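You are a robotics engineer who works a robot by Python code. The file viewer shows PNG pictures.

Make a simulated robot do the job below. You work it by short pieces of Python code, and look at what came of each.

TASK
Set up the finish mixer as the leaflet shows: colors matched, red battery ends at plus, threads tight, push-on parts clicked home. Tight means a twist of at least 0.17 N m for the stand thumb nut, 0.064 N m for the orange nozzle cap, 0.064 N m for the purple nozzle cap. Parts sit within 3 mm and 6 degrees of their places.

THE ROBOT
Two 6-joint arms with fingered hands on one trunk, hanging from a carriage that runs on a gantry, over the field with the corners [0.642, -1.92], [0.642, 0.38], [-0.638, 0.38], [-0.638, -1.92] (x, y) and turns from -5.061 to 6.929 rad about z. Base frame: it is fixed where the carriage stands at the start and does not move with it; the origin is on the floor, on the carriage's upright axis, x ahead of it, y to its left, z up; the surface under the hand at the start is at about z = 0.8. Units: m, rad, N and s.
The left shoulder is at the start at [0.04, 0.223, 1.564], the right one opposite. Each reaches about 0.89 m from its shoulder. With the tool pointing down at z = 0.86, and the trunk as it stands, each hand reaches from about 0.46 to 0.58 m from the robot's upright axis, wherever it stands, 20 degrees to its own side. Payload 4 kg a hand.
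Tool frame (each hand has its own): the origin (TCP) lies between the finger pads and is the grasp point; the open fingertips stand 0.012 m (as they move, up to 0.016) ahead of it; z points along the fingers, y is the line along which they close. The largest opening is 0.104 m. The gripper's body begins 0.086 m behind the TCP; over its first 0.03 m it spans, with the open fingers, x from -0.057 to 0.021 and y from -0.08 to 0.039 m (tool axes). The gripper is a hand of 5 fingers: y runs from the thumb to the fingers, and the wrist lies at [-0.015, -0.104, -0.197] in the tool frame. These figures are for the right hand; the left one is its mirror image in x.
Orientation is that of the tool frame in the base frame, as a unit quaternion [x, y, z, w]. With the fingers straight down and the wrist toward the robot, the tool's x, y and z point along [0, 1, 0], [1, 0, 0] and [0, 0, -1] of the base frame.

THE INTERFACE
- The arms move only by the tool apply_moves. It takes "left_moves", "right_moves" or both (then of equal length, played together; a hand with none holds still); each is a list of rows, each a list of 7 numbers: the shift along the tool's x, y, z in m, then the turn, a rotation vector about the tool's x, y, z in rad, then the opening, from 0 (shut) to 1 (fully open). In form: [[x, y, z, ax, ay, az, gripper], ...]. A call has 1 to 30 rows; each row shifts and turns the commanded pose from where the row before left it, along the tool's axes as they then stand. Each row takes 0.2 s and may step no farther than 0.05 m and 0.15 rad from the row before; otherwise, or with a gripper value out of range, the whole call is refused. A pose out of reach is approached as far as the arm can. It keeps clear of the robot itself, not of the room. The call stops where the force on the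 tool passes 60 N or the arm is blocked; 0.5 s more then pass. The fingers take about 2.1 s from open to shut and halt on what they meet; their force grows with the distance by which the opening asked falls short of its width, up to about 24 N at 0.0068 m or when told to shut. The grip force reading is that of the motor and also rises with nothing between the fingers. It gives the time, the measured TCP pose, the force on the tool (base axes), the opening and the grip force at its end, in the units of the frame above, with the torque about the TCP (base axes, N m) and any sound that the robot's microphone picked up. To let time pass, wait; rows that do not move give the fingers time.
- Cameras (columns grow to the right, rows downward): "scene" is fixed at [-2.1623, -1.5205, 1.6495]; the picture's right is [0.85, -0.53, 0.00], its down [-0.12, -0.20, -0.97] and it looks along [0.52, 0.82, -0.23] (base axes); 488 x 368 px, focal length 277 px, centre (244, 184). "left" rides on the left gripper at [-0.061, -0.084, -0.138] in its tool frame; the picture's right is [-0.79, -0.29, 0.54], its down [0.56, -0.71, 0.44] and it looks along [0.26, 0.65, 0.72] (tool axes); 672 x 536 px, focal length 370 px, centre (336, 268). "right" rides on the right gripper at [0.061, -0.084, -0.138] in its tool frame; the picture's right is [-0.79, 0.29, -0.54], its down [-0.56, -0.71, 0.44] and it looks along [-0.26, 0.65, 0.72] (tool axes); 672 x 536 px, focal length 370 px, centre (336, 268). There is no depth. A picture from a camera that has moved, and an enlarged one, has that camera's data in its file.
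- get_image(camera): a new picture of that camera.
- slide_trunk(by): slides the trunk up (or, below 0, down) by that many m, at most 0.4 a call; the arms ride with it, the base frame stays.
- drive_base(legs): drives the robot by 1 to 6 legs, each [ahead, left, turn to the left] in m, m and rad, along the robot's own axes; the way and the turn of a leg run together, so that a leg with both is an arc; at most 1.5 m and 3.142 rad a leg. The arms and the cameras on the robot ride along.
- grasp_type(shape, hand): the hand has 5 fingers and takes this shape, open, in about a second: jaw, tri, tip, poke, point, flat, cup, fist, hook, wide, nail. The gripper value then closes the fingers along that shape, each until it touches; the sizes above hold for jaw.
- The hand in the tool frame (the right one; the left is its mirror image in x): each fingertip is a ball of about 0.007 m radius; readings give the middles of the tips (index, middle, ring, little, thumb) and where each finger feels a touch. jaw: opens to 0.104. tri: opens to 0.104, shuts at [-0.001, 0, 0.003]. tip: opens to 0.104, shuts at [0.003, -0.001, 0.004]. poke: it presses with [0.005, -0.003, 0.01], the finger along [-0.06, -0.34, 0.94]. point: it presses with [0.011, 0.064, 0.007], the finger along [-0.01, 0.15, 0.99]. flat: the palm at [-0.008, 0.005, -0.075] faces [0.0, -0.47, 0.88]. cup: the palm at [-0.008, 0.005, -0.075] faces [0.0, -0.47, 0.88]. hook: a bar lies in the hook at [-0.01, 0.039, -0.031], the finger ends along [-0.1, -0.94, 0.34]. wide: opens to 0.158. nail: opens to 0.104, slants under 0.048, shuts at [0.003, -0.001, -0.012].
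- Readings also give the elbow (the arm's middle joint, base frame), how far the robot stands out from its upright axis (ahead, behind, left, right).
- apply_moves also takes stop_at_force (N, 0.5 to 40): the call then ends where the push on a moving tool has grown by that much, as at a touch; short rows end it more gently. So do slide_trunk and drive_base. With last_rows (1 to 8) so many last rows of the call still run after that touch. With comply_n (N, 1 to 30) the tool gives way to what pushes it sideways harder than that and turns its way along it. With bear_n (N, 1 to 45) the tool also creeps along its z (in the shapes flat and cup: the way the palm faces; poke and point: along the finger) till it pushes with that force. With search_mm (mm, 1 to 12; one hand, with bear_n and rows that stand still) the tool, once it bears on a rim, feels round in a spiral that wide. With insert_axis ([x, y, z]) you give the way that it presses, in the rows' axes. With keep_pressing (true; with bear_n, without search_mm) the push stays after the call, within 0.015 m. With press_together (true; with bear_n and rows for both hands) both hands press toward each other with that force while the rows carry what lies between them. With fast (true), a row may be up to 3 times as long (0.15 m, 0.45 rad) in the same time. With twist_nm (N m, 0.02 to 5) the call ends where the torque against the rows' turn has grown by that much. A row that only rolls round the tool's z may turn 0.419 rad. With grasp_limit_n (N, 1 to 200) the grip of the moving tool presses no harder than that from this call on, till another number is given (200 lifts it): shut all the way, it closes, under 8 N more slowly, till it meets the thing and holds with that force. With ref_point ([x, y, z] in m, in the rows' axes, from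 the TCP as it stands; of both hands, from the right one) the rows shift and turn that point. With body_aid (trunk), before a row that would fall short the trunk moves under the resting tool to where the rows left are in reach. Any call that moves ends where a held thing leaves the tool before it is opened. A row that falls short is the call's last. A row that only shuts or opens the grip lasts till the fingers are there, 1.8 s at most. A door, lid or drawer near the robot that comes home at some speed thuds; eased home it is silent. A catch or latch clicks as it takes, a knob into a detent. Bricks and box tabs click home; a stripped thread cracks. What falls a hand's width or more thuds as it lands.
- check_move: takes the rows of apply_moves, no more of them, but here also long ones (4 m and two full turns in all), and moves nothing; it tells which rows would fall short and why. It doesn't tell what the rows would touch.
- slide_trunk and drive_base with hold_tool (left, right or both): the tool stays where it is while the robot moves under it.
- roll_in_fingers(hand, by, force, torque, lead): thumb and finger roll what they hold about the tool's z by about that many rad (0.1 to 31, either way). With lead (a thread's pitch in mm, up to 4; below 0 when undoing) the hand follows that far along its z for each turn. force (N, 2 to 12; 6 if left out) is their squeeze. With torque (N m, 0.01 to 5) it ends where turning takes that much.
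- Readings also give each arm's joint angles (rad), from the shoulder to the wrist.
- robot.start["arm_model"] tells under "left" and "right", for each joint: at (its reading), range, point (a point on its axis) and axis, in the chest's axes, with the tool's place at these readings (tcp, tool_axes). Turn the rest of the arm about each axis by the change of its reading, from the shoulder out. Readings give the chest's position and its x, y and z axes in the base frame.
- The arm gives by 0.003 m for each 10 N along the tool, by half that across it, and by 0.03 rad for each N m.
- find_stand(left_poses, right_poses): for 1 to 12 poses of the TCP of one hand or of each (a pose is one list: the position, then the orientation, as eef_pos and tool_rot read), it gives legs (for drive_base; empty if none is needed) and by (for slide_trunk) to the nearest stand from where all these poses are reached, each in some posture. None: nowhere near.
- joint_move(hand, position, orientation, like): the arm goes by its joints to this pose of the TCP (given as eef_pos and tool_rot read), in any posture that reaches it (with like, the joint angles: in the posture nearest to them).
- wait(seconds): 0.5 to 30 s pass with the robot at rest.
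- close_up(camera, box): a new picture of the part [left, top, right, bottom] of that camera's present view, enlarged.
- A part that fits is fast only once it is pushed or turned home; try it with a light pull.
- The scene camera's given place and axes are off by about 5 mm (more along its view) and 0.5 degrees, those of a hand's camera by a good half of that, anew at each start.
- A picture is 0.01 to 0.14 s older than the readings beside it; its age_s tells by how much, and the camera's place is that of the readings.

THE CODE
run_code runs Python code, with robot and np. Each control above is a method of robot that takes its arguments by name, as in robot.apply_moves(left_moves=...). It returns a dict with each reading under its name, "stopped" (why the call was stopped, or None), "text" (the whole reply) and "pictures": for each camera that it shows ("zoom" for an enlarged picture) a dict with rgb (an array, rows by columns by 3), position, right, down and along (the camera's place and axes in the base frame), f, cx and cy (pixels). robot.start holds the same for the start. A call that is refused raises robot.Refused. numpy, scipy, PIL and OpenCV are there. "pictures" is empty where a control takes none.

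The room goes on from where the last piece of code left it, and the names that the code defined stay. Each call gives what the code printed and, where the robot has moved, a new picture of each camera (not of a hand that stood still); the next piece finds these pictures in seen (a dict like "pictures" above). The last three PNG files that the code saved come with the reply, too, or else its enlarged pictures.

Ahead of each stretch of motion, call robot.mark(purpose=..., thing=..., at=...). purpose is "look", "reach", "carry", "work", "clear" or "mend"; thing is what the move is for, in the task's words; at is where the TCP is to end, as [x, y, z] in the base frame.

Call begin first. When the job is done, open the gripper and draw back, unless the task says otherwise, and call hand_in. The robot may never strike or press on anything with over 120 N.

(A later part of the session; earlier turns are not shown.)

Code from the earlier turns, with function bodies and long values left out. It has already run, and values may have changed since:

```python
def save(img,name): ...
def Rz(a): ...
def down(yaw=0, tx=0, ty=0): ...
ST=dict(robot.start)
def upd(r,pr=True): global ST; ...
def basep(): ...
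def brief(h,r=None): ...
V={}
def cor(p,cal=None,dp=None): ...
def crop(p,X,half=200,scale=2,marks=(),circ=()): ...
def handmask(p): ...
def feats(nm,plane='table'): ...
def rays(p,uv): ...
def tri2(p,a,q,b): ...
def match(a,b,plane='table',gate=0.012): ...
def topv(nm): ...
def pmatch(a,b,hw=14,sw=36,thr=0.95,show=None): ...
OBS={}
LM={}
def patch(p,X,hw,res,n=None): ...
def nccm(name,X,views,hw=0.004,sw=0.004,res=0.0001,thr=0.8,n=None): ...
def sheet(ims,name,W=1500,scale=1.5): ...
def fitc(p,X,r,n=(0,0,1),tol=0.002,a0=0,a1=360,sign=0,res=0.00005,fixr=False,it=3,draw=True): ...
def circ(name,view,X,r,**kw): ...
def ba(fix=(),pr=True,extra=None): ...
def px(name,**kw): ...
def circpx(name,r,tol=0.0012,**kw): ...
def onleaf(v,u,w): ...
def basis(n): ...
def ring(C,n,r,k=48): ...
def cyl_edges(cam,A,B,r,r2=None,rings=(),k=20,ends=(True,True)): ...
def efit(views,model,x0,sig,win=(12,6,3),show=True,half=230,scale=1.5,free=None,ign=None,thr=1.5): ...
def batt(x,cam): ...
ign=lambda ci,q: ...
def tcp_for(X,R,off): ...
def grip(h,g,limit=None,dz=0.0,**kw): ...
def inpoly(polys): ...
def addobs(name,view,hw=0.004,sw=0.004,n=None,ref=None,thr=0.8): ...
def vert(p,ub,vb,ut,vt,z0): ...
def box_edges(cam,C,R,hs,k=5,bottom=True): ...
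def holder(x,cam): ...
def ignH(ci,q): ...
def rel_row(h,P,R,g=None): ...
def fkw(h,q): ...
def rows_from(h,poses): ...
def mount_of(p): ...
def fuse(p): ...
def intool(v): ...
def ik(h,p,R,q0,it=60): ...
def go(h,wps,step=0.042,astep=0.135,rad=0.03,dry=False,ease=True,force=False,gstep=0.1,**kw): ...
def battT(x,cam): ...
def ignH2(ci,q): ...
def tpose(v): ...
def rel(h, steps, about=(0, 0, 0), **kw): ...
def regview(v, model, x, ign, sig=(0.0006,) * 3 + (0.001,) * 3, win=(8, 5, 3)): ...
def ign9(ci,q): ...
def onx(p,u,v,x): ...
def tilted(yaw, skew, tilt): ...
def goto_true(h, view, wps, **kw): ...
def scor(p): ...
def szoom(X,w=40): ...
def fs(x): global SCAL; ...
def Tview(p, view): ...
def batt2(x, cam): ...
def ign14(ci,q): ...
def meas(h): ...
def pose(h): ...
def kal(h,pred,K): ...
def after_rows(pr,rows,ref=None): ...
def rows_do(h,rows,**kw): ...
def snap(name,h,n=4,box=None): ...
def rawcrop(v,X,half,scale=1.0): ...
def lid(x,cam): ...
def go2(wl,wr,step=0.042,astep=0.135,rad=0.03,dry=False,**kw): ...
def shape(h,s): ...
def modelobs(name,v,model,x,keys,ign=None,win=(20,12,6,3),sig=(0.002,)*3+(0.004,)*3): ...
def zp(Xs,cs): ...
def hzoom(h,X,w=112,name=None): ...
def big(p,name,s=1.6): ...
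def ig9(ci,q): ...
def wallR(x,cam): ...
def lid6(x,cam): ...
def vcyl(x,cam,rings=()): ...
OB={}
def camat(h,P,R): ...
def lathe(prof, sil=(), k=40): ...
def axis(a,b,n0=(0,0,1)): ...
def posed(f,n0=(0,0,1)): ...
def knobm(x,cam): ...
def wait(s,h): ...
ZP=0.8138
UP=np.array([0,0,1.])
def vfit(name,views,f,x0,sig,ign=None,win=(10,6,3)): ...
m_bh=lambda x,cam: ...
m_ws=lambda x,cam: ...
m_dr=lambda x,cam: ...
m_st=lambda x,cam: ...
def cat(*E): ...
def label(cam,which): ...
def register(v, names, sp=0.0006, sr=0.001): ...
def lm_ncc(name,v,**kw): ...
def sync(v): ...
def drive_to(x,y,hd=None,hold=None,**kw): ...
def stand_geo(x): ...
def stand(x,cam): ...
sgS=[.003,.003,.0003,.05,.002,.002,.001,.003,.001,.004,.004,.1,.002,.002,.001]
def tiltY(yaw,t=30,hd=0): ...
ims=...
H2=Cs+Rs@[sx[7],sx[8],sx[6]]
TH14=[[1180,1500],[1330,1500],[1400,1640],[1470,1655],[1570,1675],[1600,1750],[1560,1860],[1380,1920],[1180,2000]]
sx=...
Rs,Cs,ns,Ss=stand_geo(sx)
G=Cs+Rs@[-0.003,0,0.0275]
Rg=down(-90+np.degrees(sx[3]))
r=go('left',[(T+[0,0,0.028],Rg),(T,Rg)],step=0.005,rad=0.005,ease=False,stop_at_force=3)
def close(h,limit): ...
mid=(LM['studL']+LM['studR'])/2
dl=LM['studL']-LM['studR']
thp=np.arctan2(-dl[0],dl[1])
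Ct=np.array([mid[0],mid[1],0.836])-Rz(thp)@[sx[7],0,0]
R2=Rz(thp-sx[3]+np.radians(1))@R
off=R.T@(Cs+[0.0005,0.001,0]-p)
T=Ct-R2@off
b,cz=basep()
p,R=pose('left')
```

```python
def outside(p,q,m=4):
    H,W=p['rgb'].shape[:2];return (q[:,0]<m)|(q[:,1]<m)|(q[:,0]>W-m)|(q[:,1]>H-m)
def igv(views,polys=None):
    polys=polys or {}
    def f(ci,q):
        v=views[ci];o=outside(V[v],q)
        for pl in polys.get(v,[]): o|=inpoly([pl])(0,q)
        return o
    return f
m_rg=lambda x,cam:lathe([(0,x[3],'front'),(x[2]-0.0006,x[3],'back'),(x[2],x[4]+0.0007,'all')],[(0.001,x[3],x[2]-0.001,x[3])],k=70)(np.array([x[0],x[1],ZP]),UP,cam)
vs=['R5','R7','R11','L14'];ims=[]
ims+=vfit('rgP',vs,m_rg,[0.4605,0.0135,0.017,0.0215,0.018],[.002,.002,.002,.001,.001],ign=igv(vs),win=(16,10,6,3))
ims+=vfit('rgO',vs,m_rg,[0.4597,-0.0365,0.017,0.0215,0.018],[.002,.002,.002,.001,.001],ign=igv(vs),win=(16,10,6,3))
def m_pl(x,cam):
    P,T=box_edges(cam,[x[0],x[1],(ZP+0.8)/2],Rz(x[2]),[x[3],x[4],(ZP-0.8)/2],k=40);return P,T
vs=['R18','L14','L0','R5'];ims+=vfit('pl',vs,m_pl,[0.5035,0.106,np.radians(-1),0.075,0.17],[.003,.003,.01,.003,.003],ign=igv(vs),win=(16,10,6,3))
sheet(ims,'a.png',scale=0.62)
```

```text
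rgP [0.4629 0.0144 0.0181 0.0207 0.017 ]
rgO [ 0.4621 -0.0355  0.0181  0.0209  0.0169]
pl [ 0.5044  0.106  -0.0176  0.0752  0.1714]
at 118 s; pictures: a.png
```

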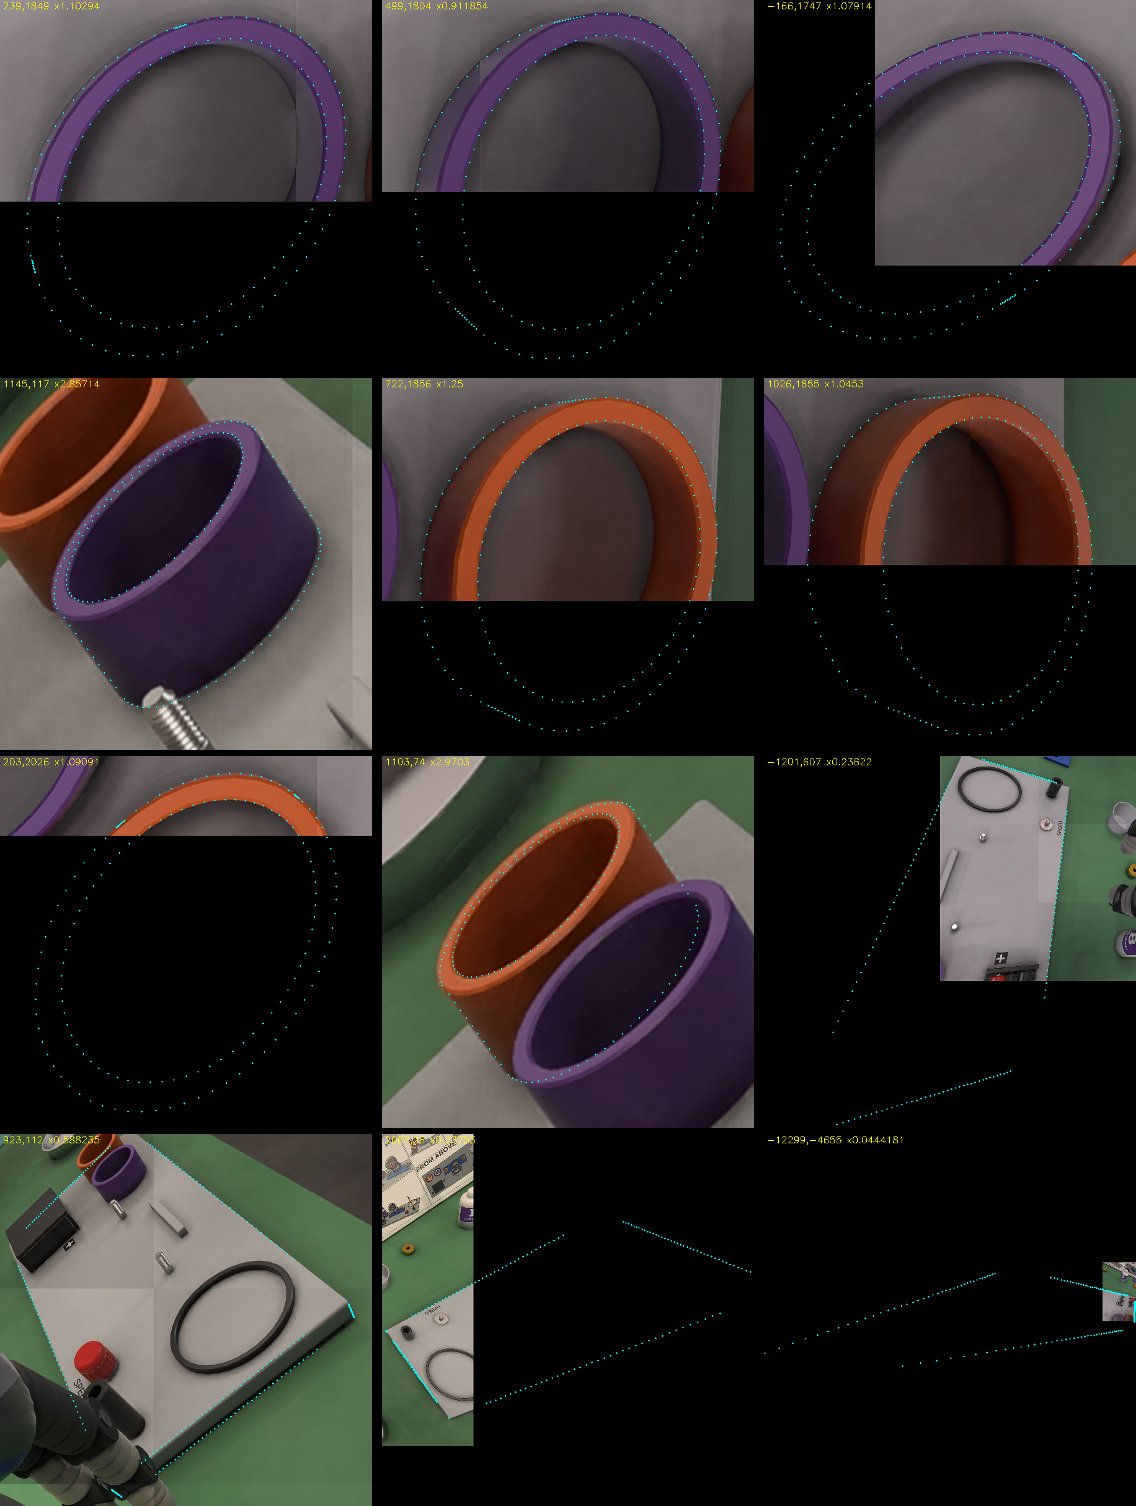

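```python
def pl_edges(cam,which=('near','far','left','right'),k=60):
    x=OB['pl'];R=Rz(x[2]);C=np.array([x[0],x[1],ZP-0.0003]);t=np.linspace(-0.97,0.97,k)[:,None];E=[]
    for w in which:
        if w in('near','far'): E.append((C+R@[(-1 if w=='near' else 1)*(x[3]-0.0002),0,0]+t*R[:,1]*x[4],np.tile(R[:,1],(k,1))))
        else: E.append((C+R@[0,(-1 if w=='right' else 1)*(x[4]-0.0002),0]+t*R[:,0]*x[3],np.tile(R[:,0],(k,1))))
    return cat(*E)
def stud(cam,k): return lathe([(0.015,0.002,'all')],[(0.002,0.003,0.0135,0.003)],k=16)(np.array([*LM[k][:2],ZP]),UP,cam)
HL=[[0,600],[880,680],[1200,880],[1340,1090],[1440,1030],[1490,1090],[1700,1550],[1880,1960],[1470,2130],[0,2144]]
im=regview('L16',lambda x,cam:cat(m_rg(OB['rgP'],cam),m_rg(OB['rgO'],cam),pl_edges(cam,('near',))),None,igv(['L16'],{'L16':[HL]}),win=(12,8,5,3))
HR=[[230,280],[290,150],[340,0],[672,0],[672,145],[480,170],[445,230],[410,365]]
im+=regview('R30',lambda x,cam:cat(m_rg(OB['rgP'],cam),m_rg(OB['rgO'],cam),m_bh(OB['bh'],cam),stud(cam,'studR'),pl_edges(cam,('near','far'))),None,igv(['R30'],{'R30':[HR]}),win=(12,8,5,3))
def stand6(y,cam):
    x=np.r_[y[:4],sx[4:15],y[4:6]];cx,cy,z0,th,hw,hl,t,hxo,hs,_,_,tilt,ro,ri,dep=x[:15];R,C,n,S=stand_geo(x)
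    E=[box_edges(cam,C+R@[0,0,t/2],R,[hw,hl,t/2],k=24)]
    for s in(1,-1): E.append(ring(C+R@[hxo,s*hs,t],R[:,2],0.0035,24)[:2])
    return cat(*E)
FL=[[900,1100],[1340,1030],[1440,1190],[1440,1230],[1560,1300],[1595,1420],[1570,1600],[1545,1720],[1380,1820],[900,1900]]
FR=[[280,200],[300,80],[672,0],[672,150],[460,215],[420,255]]
P,R=tpose('L16');y0=[*(P+R@off),thp,0,0];vs=['L16','R30']
y6,i2=efit(vs,stand6,y0,[.003,.003,.003,.05,.05,.05],win=(20,12,8,5,3),ign=igv(vs,{'L16':[FL],'R30':[FR]}));print(y6[:3],np.degrees(y6[3:]))
R_,C_,_,_=stand_geo(np.r_[y6[:4],sx[4:15],y6[4:6]])
hL,hR=C_+R_@[sx[7],sx[8],0],C_+R_@[sx[7],-sx[8],0];print('err L',(LM['studL']-hL)*1e3,'err R',(LM['studR']-hR)*1e3)
sheet(im+i2,'a.png',scale=1.15)
```

```text
L16 dp [ 0.3817  0.7731  0.3698  0.1754 -1.5779 -4.6639]
R30 dp [-0.4114  1.0474 -0.7099 -1.7175 -1.2567 -2.0739]
[0.4868 0.1072 0.8364] [-1.67   -1.2285 -0.3171]
err L [-0.7891 -1.017  -6.5462] err R [ 0.3499 -1.1608 -8.4956]
at 118 s; pictures: a.png
```

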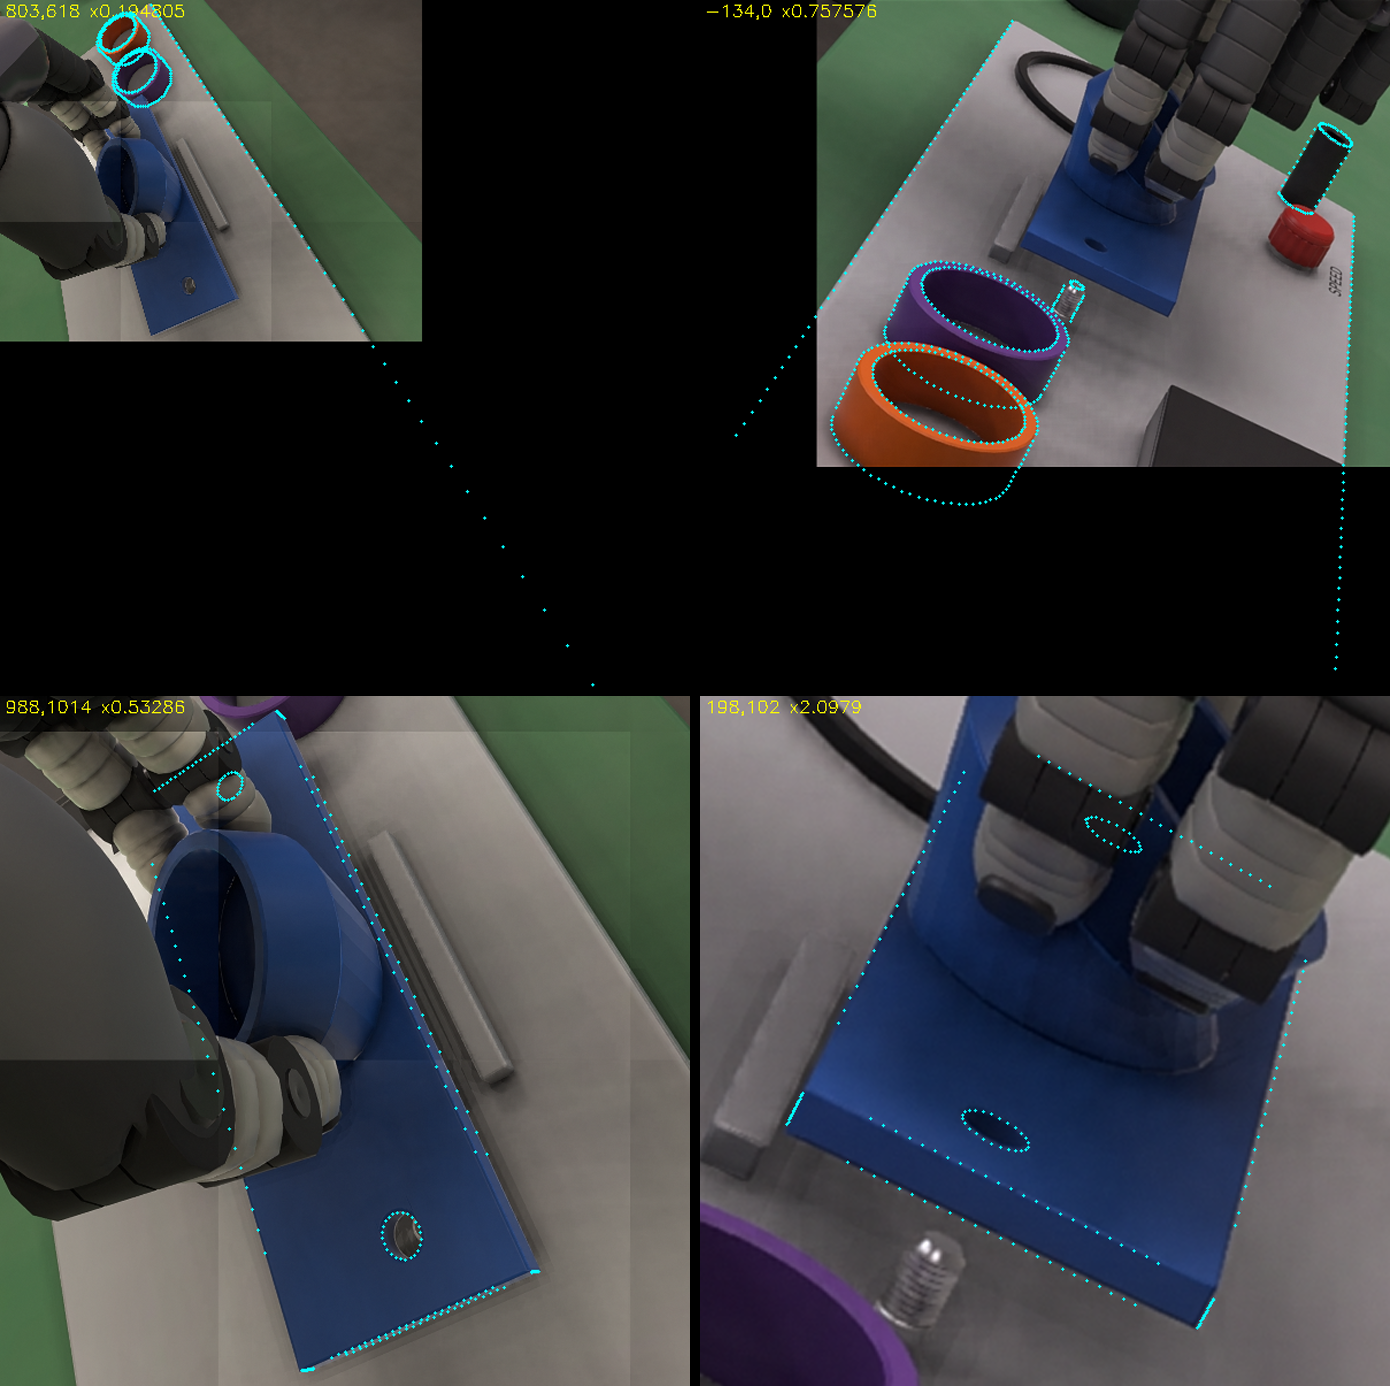

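```python
P,R=tpose('L16');ab=R.T@(C_-P)
rv=[1.0,0.3,0.62];d=[-0.0002,-0.0011]
r=rel('left',[([*d,-0.003],rv),([*d,-0.0255],rv)],about=ab,step=0.0035,rad=0.001,ease=False,stop_at_force=4)
big(hzoom('right',[0.485,0.09,0.835],w=150,name='R31'),'a.png');V['R31']['dp']=V['R30']['dp']
```

```text
left t 119.7 pos [0.4822 0.1059 0.85  ] ypr [-89.6   1.   -0.3] F [-0.1, 0.2, 0.0] T [-0.02, -0.01, -0.01] gap 0.0366 gf 9.6
  STOPPED: stopped in row 8 (left hand): the force on the tool changed by as much as was asked; the commanded pose now lies on the row's line, as far along as the tool got
  | left_touch: [[-0.0061, 0.0196, 0.0047], [0.0095, 0.0186, 0.0033], -, -, [0.0, -0.024, 0.0032]]
  | left joints allow a turn about the tool's z of: [0.349, -2.269]
  | stopped in row 8 (left hand): the force on the tool changed by as much as was asked; the commanded pose now lies on the row's line, as far along as the tool got
at 120 s; pictures: scene, left, a.png
```

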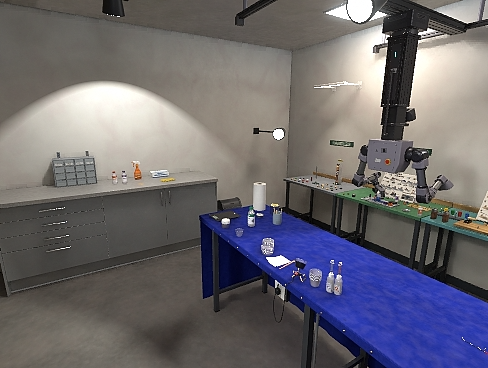

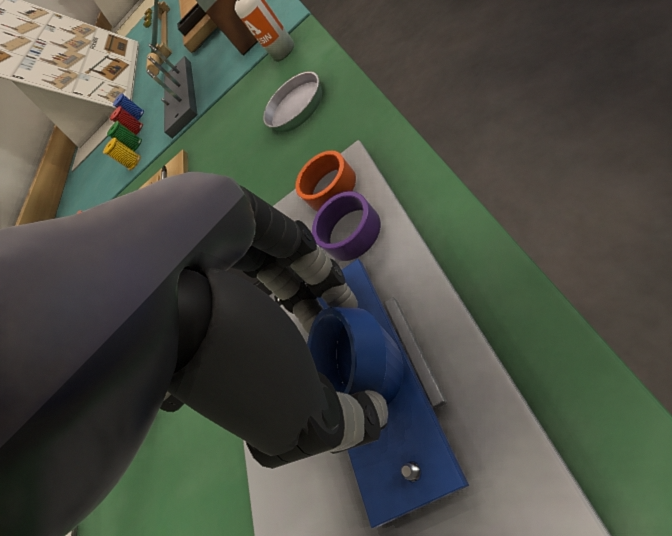

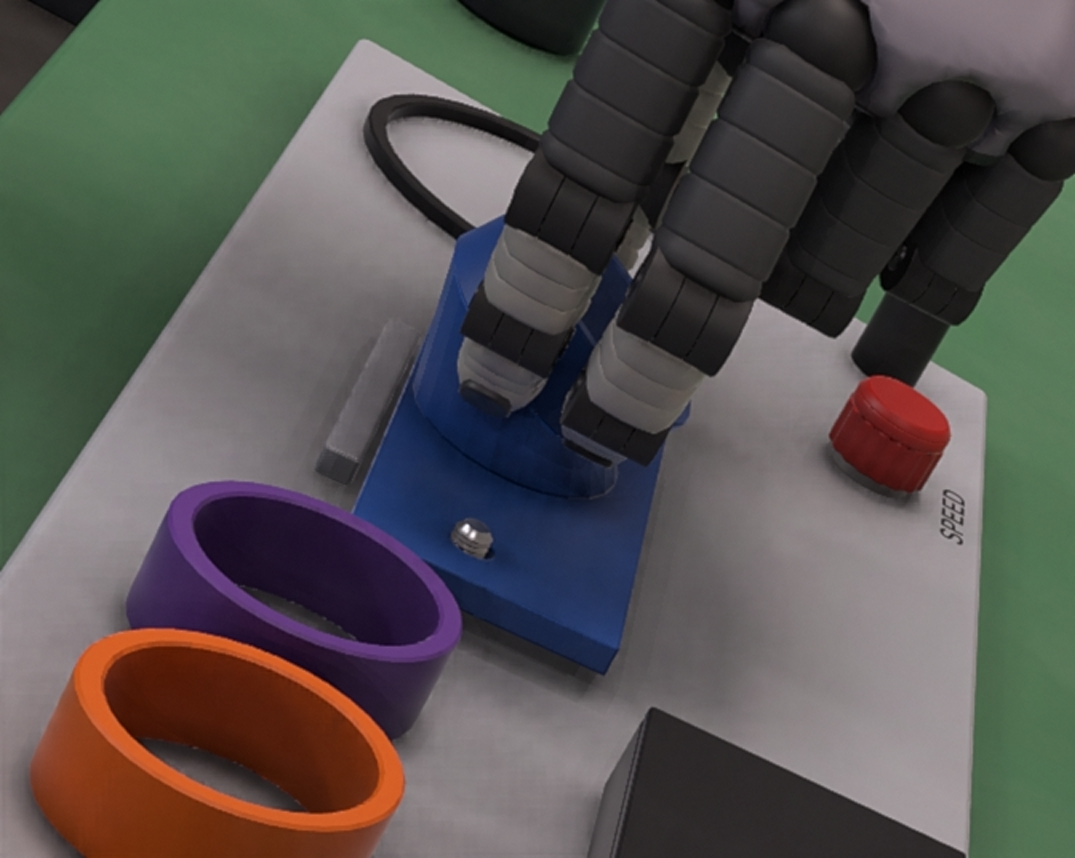

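```python
r=rel('left',[([0,0,-0.0075],0)],step=0.0015,ease=False,stop_at_force=7)
big(hzoom('right',[0.485,0.09,0.835],w=150,name='R31'),'a.png');V['R31']['dp']=V['R30']['dp']
snap('L17','left');save(V['L17']['rgb'][1200:2144,1300:2100],'b.png')
```

```text
left t 121.3 pos [0.4824 0.1047 0.8466] ypr [-89.5   0.9  -0.4] F [-0.1, 0.8, 0.3] T [-0.04, 0.01, -0.01] gap 0.0371 gf 8.8
  STOPPED: stopped in row 5 (left hand): the force on the tool changed by as much as was asked; the commanded pose now lies on the row's line, as far along as the tool got
  | left_touch: [[-0.0073, 0.0194, 0.0051], [0.0087, 0.0192, 0.0036], -, -, [0.0008, -0.023, 0.0029]]
  | left joints allow a turn about the tool's z of: [0.349, -2.269]
  | stopped in row 5 (left hand): the force on the tool changed by as much as was asked; the commanded pose now lies on the row's line, as far along as the tool got
at 121 s; pictures: scene, a.png, b.png
```

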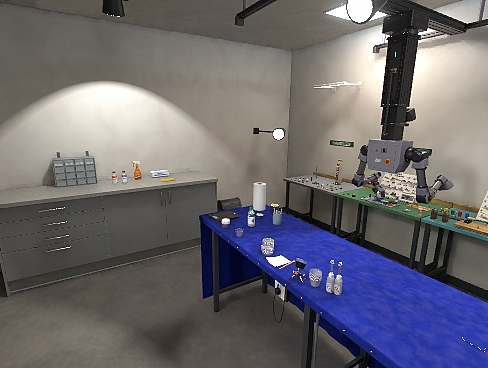

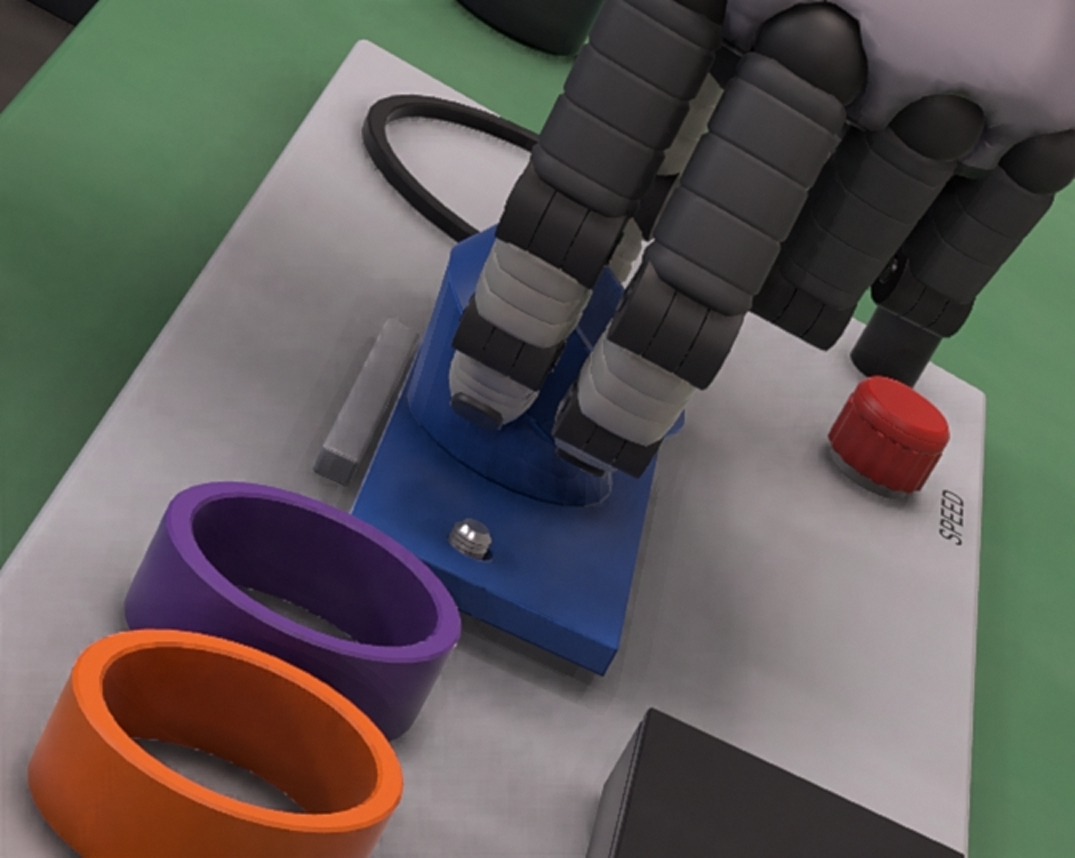

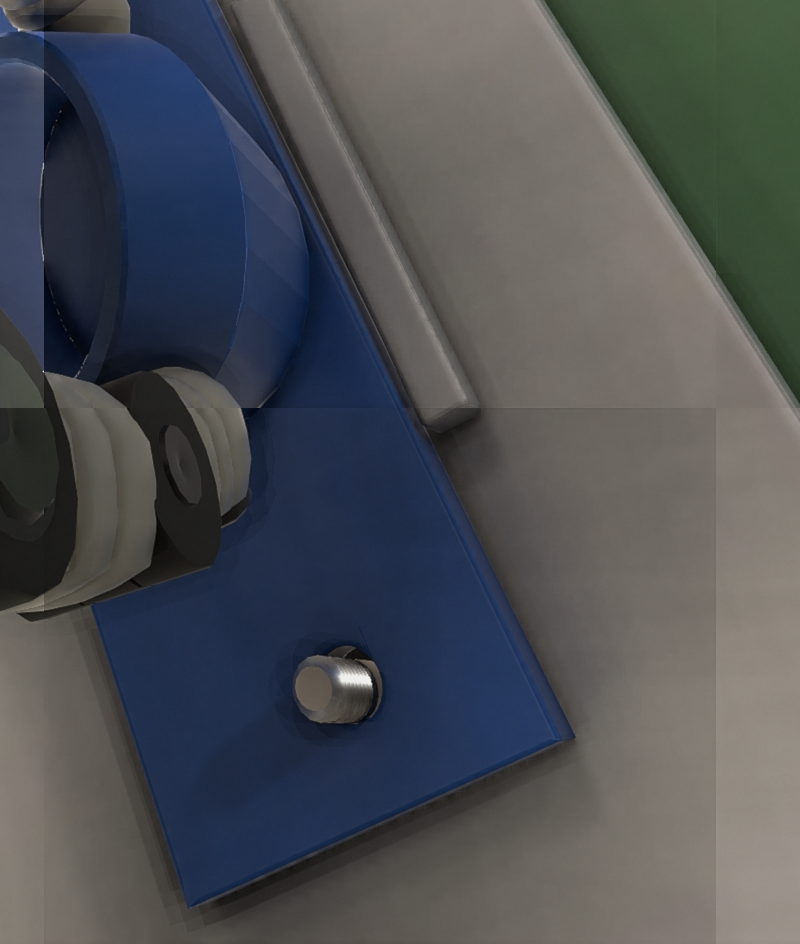

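```python
V['R31']=hzoom('right',[0.483,0.056,0.822],w=112)
big(V['R31'],'b.png')
HR2=[[0,0],[672,0],[672,536],[500,536],[500,420],[200,280],[250,100]]
im=regview('L17',lambda x,cam:cat(m_rg(OB['rgP'],cam),m_rg(OB['rgO'],cam),pl_edges(cam,('near',)),stud(cam,'studL')),None,lambda ci,q:igv(['L17'],{'L17':[HL]})(ci,q)&(np.linalg.norm(q-[1630,1890],axis=1)>60),win=(12,8,5,3))
im+=regview('R31',lambda x,cam:cat(m_rg(OB['rgP'],cam),m_rg(OB['rgO'],cam),lathe([(0.015,0.002,'all')],[(0.0105,0.003,0.0135,0.003)],k=16)(np.array([*LM['studR'][:2],ZP]),UP,cam),pl_edges(cam,('near','far'))),None,igv(['R31']),win=(12,8,5,3))
vs=['L17','R31'];y0=[0.4868,0.1062,0.816,thp,-0.04,0]
FR2=[[280,215],[310,0],[672,0],[672,150],[520,215],[490,270]]
y6,i2=efit(vs,stand6,y0,[.003,.003,.003,.05,.05,.05],win=(16,12,8,5,3),ign=igv(vs,{'L17':[FL],'R31':[FR2]}));print(y6[:3],np.degrees(y6[3:]))
R_,C_,_,_=stand_geo(np.r_[y6[:4],sx[4:15],y6[4:6]])
hL,hR=C_+R_@[sx[7],sx[8],0],C_+R_@[sx[7],-sx[8],0];print('hole L',hL,'err',(LM['studL']-hL)*1e3,'hole R',hR,'err',(LM['studR']-hR)*1e3)
sheet(i2,'a.png',scale=1.2)
```

```text
L17 dp [ 0.5937  0.6684  1.3044  2.4378 -0.1798 -2.9553]
R31 dp [ 0.0742  1.1823 -0.7465 -0.5296 -2.5278 -0.5639]
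[0.4868 0.1056 0.8169] [-0.4138 -2.2703  0.5375]
hole L [0.483  0.1555 0.815 ] err [ 0.3228  0.6663 13.7944] hole R [0.4823 0.0557 0.8189] err [-0.7519  0.5072 10.03  ]
at 121 s; pictures: b.png, a.png
```

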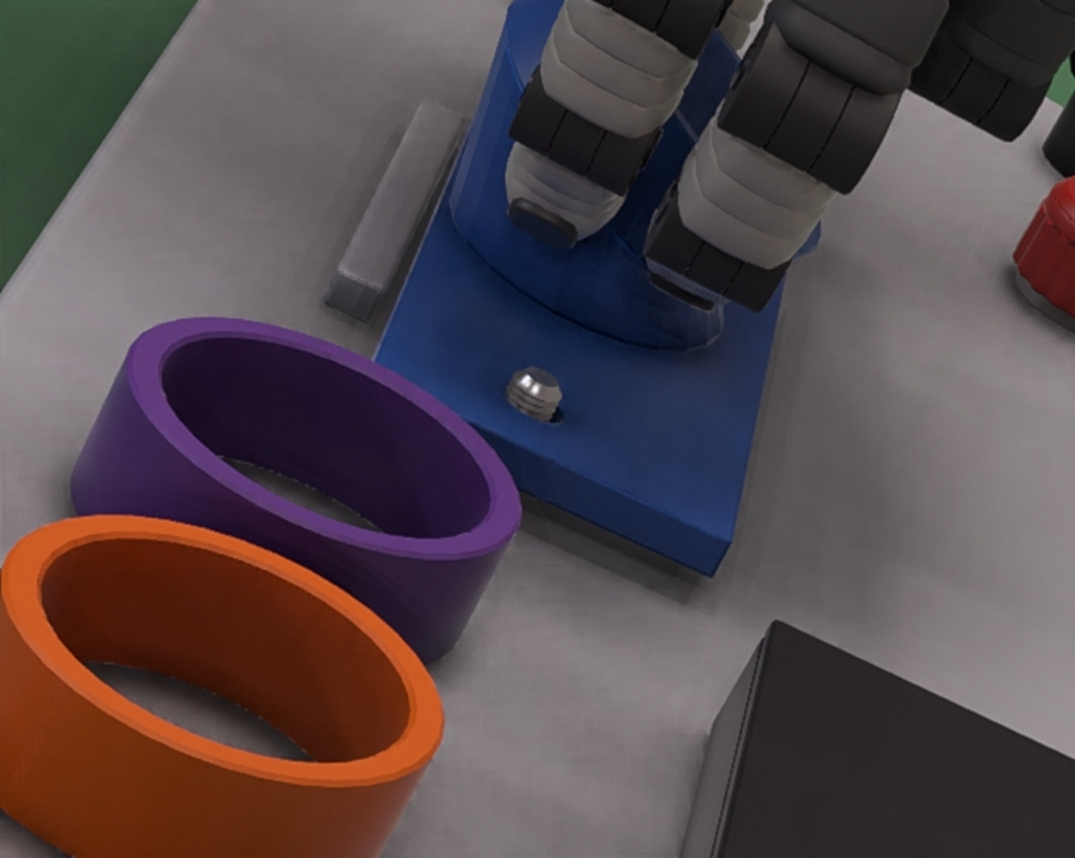

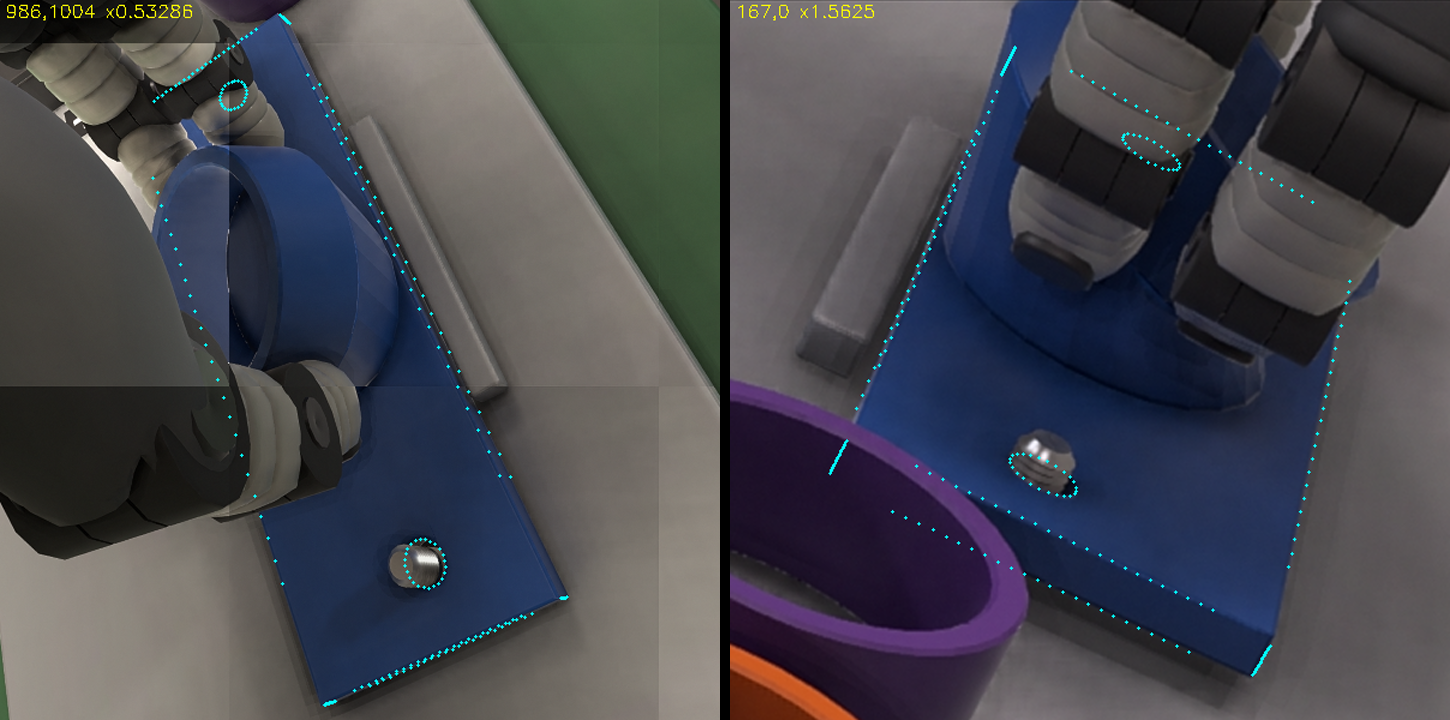

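```python
P,R=tpose('L17');ab=R.T@(C_-P)
rv=[0,0,-0.8];d=[-0.0002,0.0006]
r=rel('left',[([*d,0],rv),([*d,-0.005],rv)],about=ab,step=0.001,astep=0.007,rad=0.0002,ease=False,stop_at_force=7)
V['R32']=hzoom('right',[0.483,0.056,0.822],w=112);V['R32']['dp']=V['R31']['dp']
big(V['R32'],'b.png')
```

```text
left t 123.2 pos [0.4828 0.106  0.8435] ypr [-90.    0.9  -0.3] F [-1.2, 0.0, 5.7] T [0.03, 0.03, 0.02] gap 0.036 gf 9.0
  | left_touch: [[-0.0071, 0.0195, 0.0045], [0.0086, 0.0192, 0.0037], -, -, [0.0009, -0.0231, 0.0027]]
  | left joints allow a turn about the tool's z of: [0.349, -2.443]
at 123 s; pictures: scene, b.png
```

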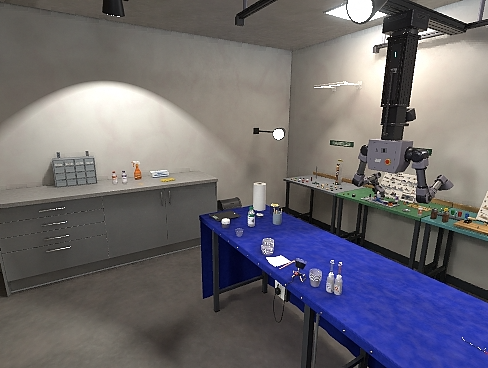

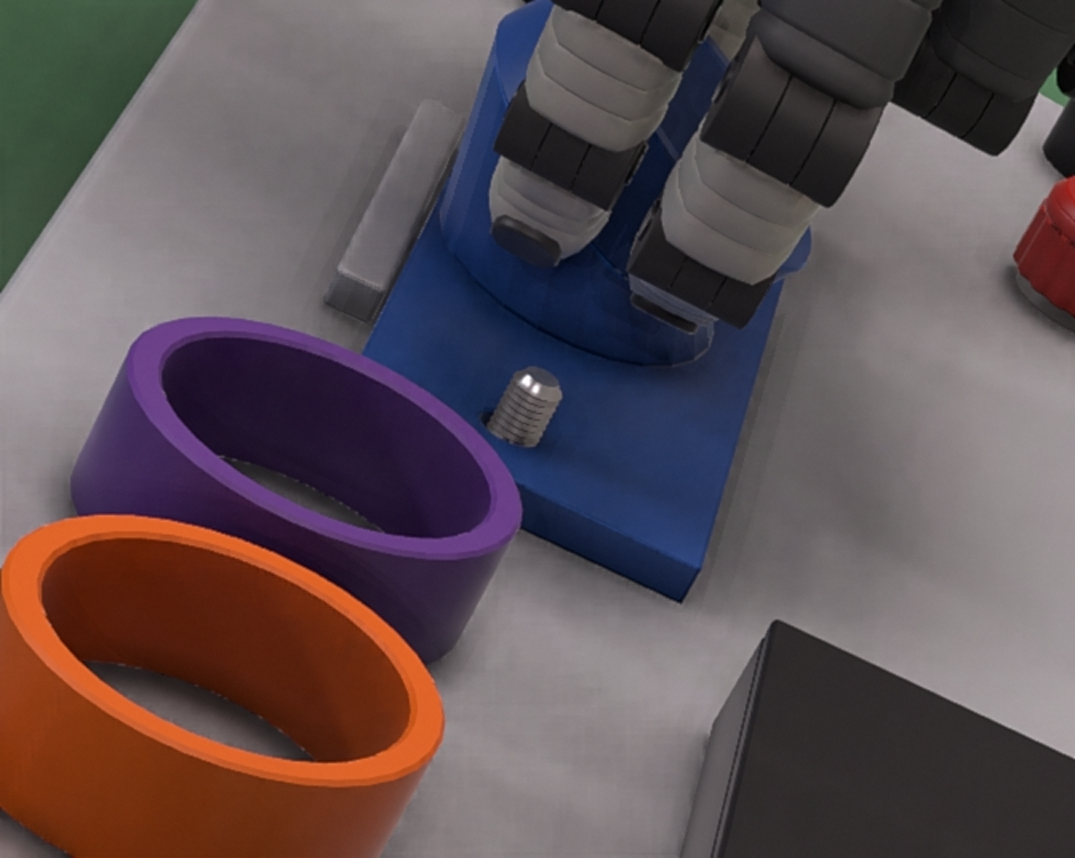

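```python
robot.mark(purpose='clear',thing='stand',at=[0.49,0.1,0.9])
grip('left',0.58)
p,R=pose('left');b,cz=basep();B=np.array([b[0],b[1],0]);n1=OB['nut1']
go('left',[(p+[0,0,0.05],R),(B+[0.42,0.27,0.905],down(-3),0.58)],rad=0.02)
snap('L18','left')
robot.mark(purpose='reach',thing='first thumb nut',at=[n1[0],n1[1],0.813])
shape('left','tip')
drive_to(n1[0]-0.42,n1[1]+0.003-0.27)
go('left',[([n1[0]+0.001,n1[1]+0.003,0.848],down(-3),0.36)],step=0.02)
snap('L19','left');print(ST['left_fingertips'])
big(hzoom('right',[n1[0],n1[1],0.82],name='R33'),'a.png')
```

```text
left t 125.5 pos [0.482  0.1063 0.8445] ypr [-90.    0.8  -0.3] F [-0.3, 0.0, -0.8] T [-0.01, 0.0, 0.03] gap 0.0607 gf 0.0
  | left_mean force: [0.09, -0.12, 0.46]
  | right_mean force: [0.12, -0.12, -0.11]
  | left joints allow a turn about the tool's z of: [0.349, -2.269]
  tips [-0.0091, 0.0368, 0.0037] [0.0098, 0.0368, 0.0043] [0.0004, -0.0396, 0.003]
left t 128.8 pos [0.4994 0.0889 0.9017] ypr [-3.  -0.2  0.1] F [-0.8, -0.2, 0.1] T [0.01, 0.05, 0.01] gap 0.0608 gf 0.0
  | left joints allow a turn about the tool's z of: [1.745, -0.524]
left tip 0.0996 [[-0.0108, 0.0573, 0.0044], [0.0098, -0.0035, -0.0449], [0.0264, -0.0076, -0.0567], [0.0424, -0.0105, -0.0624], [-0.0005, -0.0588, 0.002]]
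base [0.0604 0.2072 0.0173] 1.3744 None L [0.4771 0.4817 0.901 ] R [0.5331 0.094  0.9753]
left t 134.5 pos [0.4831 0.4796 0.8485] ypr [-2.9 -0.1  0.1] F [0.0, -0.4, 0.2] T [0.01, 0.01, 0.01] gap 0.0385 gf 0.2
  | left joints allow a turn about the tool's z of: [1.92, -0.524]
[[-0.0079, 0.0239, 0.0042], [0.0103, -0.0042, -0.047], [0.0264, -0.0076, -0.0567], [0.0424, -0.0105, -0.0624], [-0.0003, -0.0289, 0.003]]
at 134 s; pictures: scene, right, left, a.png
```

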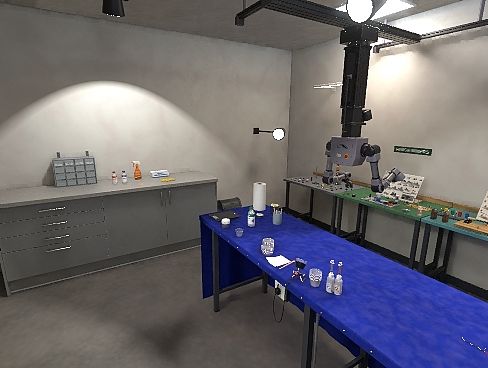

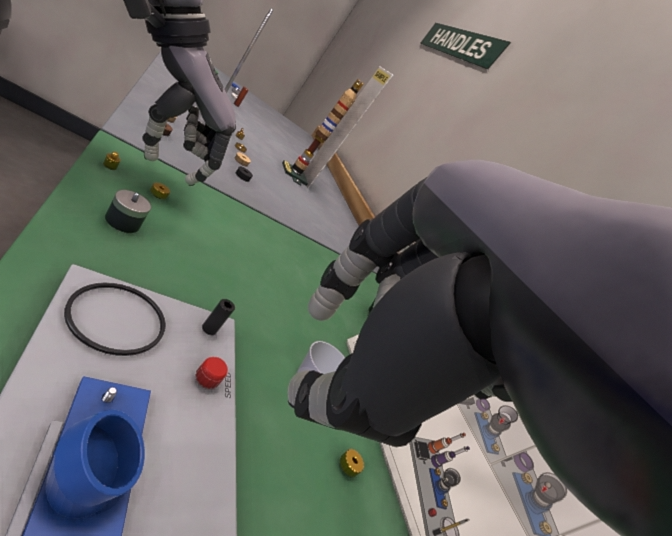

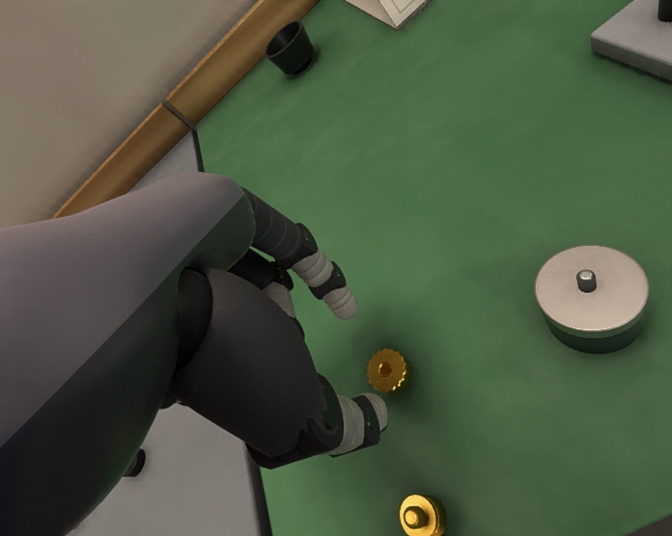

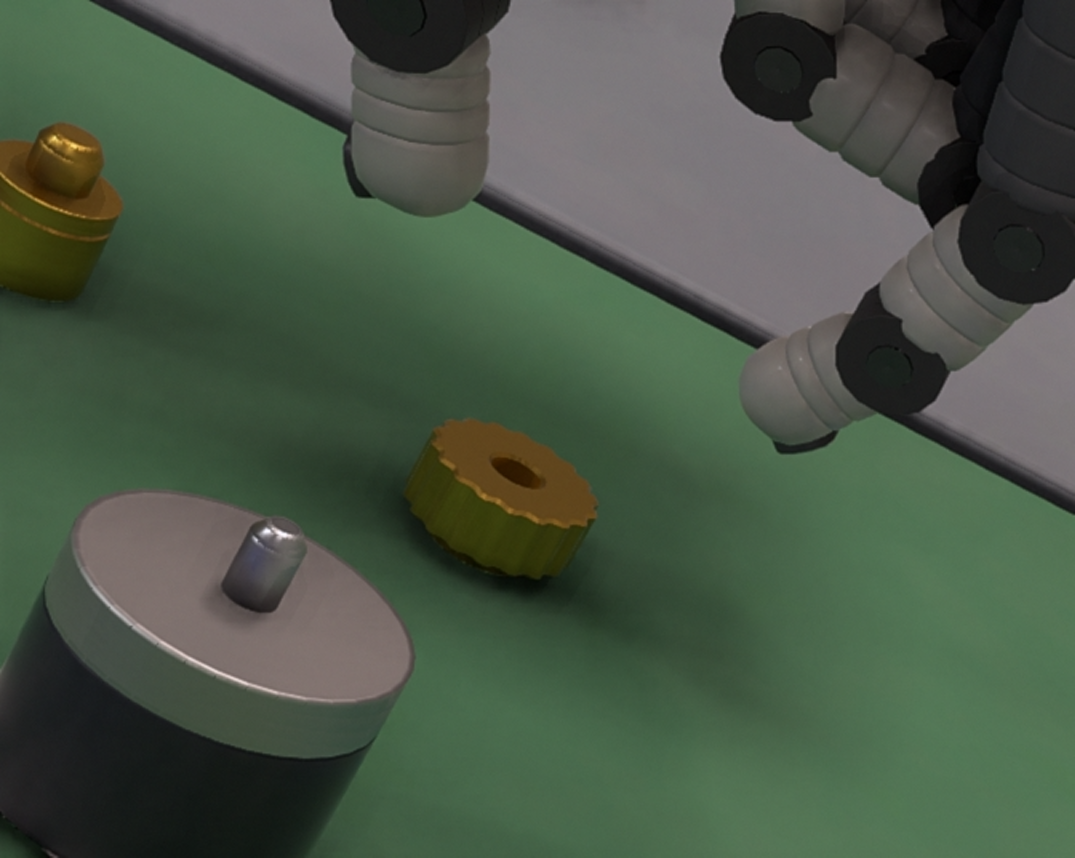

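```python
def drive_to(x,y,hd=0,hold=None,**kw):
    b,cz=basep();d=Rz(-b[2])@np.array([x-b[0],y-b[1],0]);t=0 if hd is None else np.radians(hd)-b[2]
    if abs(t)>0.012:
        M=np.array([[np.sin(t),-(1-np.cos(t))],[1-np.cos(t),np.sin(t)]])/t;d[:2]=np.linalg.solve(M,d[:2])
    else: t=0
    if hold: kw['hold_tool']=hold
    pr={h:pose(h) for h in('left','right')}
    r=upd(robot.drive_base(legs=[[float(d[0]),float(d[1]),float(t)]],**kw),False);b2,cz2=basep();E=Rz(b2[2]-b[2])
    for h in pr:
        if hold in(h,'both'): kal(h,pr[h],0.8)
        else: kal(h,(E@(pr[h][0]-[b[0],b[1],0])+[b2[0],b2[1],0],E@pr[h][1]),0.8)
    print('base',np.round(basep()[0],4),basep()[1],r['stopped'],'L',pose('left')[0],'R',pose('right')[0]);return r
def drive_hand(h,X,hd=0,**kw):
    # drive so that the riding hand ends over X
    b,cz=basep();p,_=pose(h);rl=Rz(-b[2])@(p-[b[0],b[1],0]);t=np.radians(hd) if abs(np.radians(hd)-b[2])>0.012 else b[2];o=Rz(t)@rl
    return drive_to(X[0]-o[0],X[1]-o[1],hd,**kw)
NUT=lathe([(0.0123,0.0108,'all'),(0.0123,0.0035,'all'),(0.003,0.0108,'front')],[(0.004,0.0111,0.0115,0.0111)])
def motorm(C,n,cam): return lathe([(0,0.0177,'front'),(0.0308,0.0176,'all')],[(0.001,0.0178,0.03,0.0178),(0.032,0.003,0.039,0.003)],k=60)(C,n,cam)
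mx,i0=efit(['L0','R18','L14'],posed(motorm),[0.4553,0.384,0.8,0,0],[.002,.002,.001,.001,.001],win=(8,5,3));print(mx)
im=regview('L19',posed(motorm),mx,None,win=(12,8,5,3))+regview('R33',posed(motorm),mx,igv(['R33']),win=(16,8,5,3))
nx,i2=efit(['L19','R33','L12'],posed(NUT),[n1[0],n1[1],0.8,0,0],[.003,.003,.001,.001,.001],win=(12,8,5,3));print(nx)
sheet(im+i2,'a.png',scale=0.75)
sync('L19');R=down(-3);T=tcp_for([nx[0],nx[1],0.8088],R,[-0.0034,-0.0018,0.0037]);print(T)
r=go('left',[(T+[0,0,0.02],R),(T,R)],step=0.005,rad=0.005,ease=False,stop_at_force=3)
if not r['stopped'] or pose('left')[0][2]<T[2]+0.0015: close('left',8)
big(hzoom('right',[n1[0],n1[1],0.82],name='R34'),'b.png')
```

```text
[ 0.4553  0.3835  0.8003 -0.0001 -0.0005]
L19 dp [-0.0464 -0.548   0.3065  0.5326 -2.5143  0.0356]
R33 dp [-0.293  -0.3502  0.1259 -0.907   0.6408  0.3107]
[ 0.4814  0.476   0.7997  0.0001 -0.0005]
[0.4834 0.4793 0.8125]
left t 136.4 pos [0.4834 0.4789 0.8123] ypr [-3.   0.1 -0.2] F [0.4, 0.0, 0.3] T [-0.05, 0.04, 0.03] gap 0.037 gf 0.1
  | left joints allow a turn about the tool's z of: [2.269, -0.698]
left t 138.7 pos [0.4834 0.4788 0.8122] ypr [-2.9  0.1 -0.3] F [0.3, 0.9, -0.3] T [0.02, -0.03, -0.02] gap 0.016 gf 8.2
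  | left_mean force: [-0.05, 0.04, 0.19]
  | left_touch: [[-0.005, 0.0083, 0.0046], -, -, -, [-0.0012, -0.0136, 0.0028]]
  | right_mean force: [0.11, 0.02, 0.19]
  | left joints allow a turn about the tool's z of: [2.269, -0.698]
  tips [-0.0071, 0.0121, 0.0036] [0.0104, -0.0027, -0.0577] [0.0013, -0.0181, 0.0037]
at 139 s; pictures: scene, left, a.png, b.png
```

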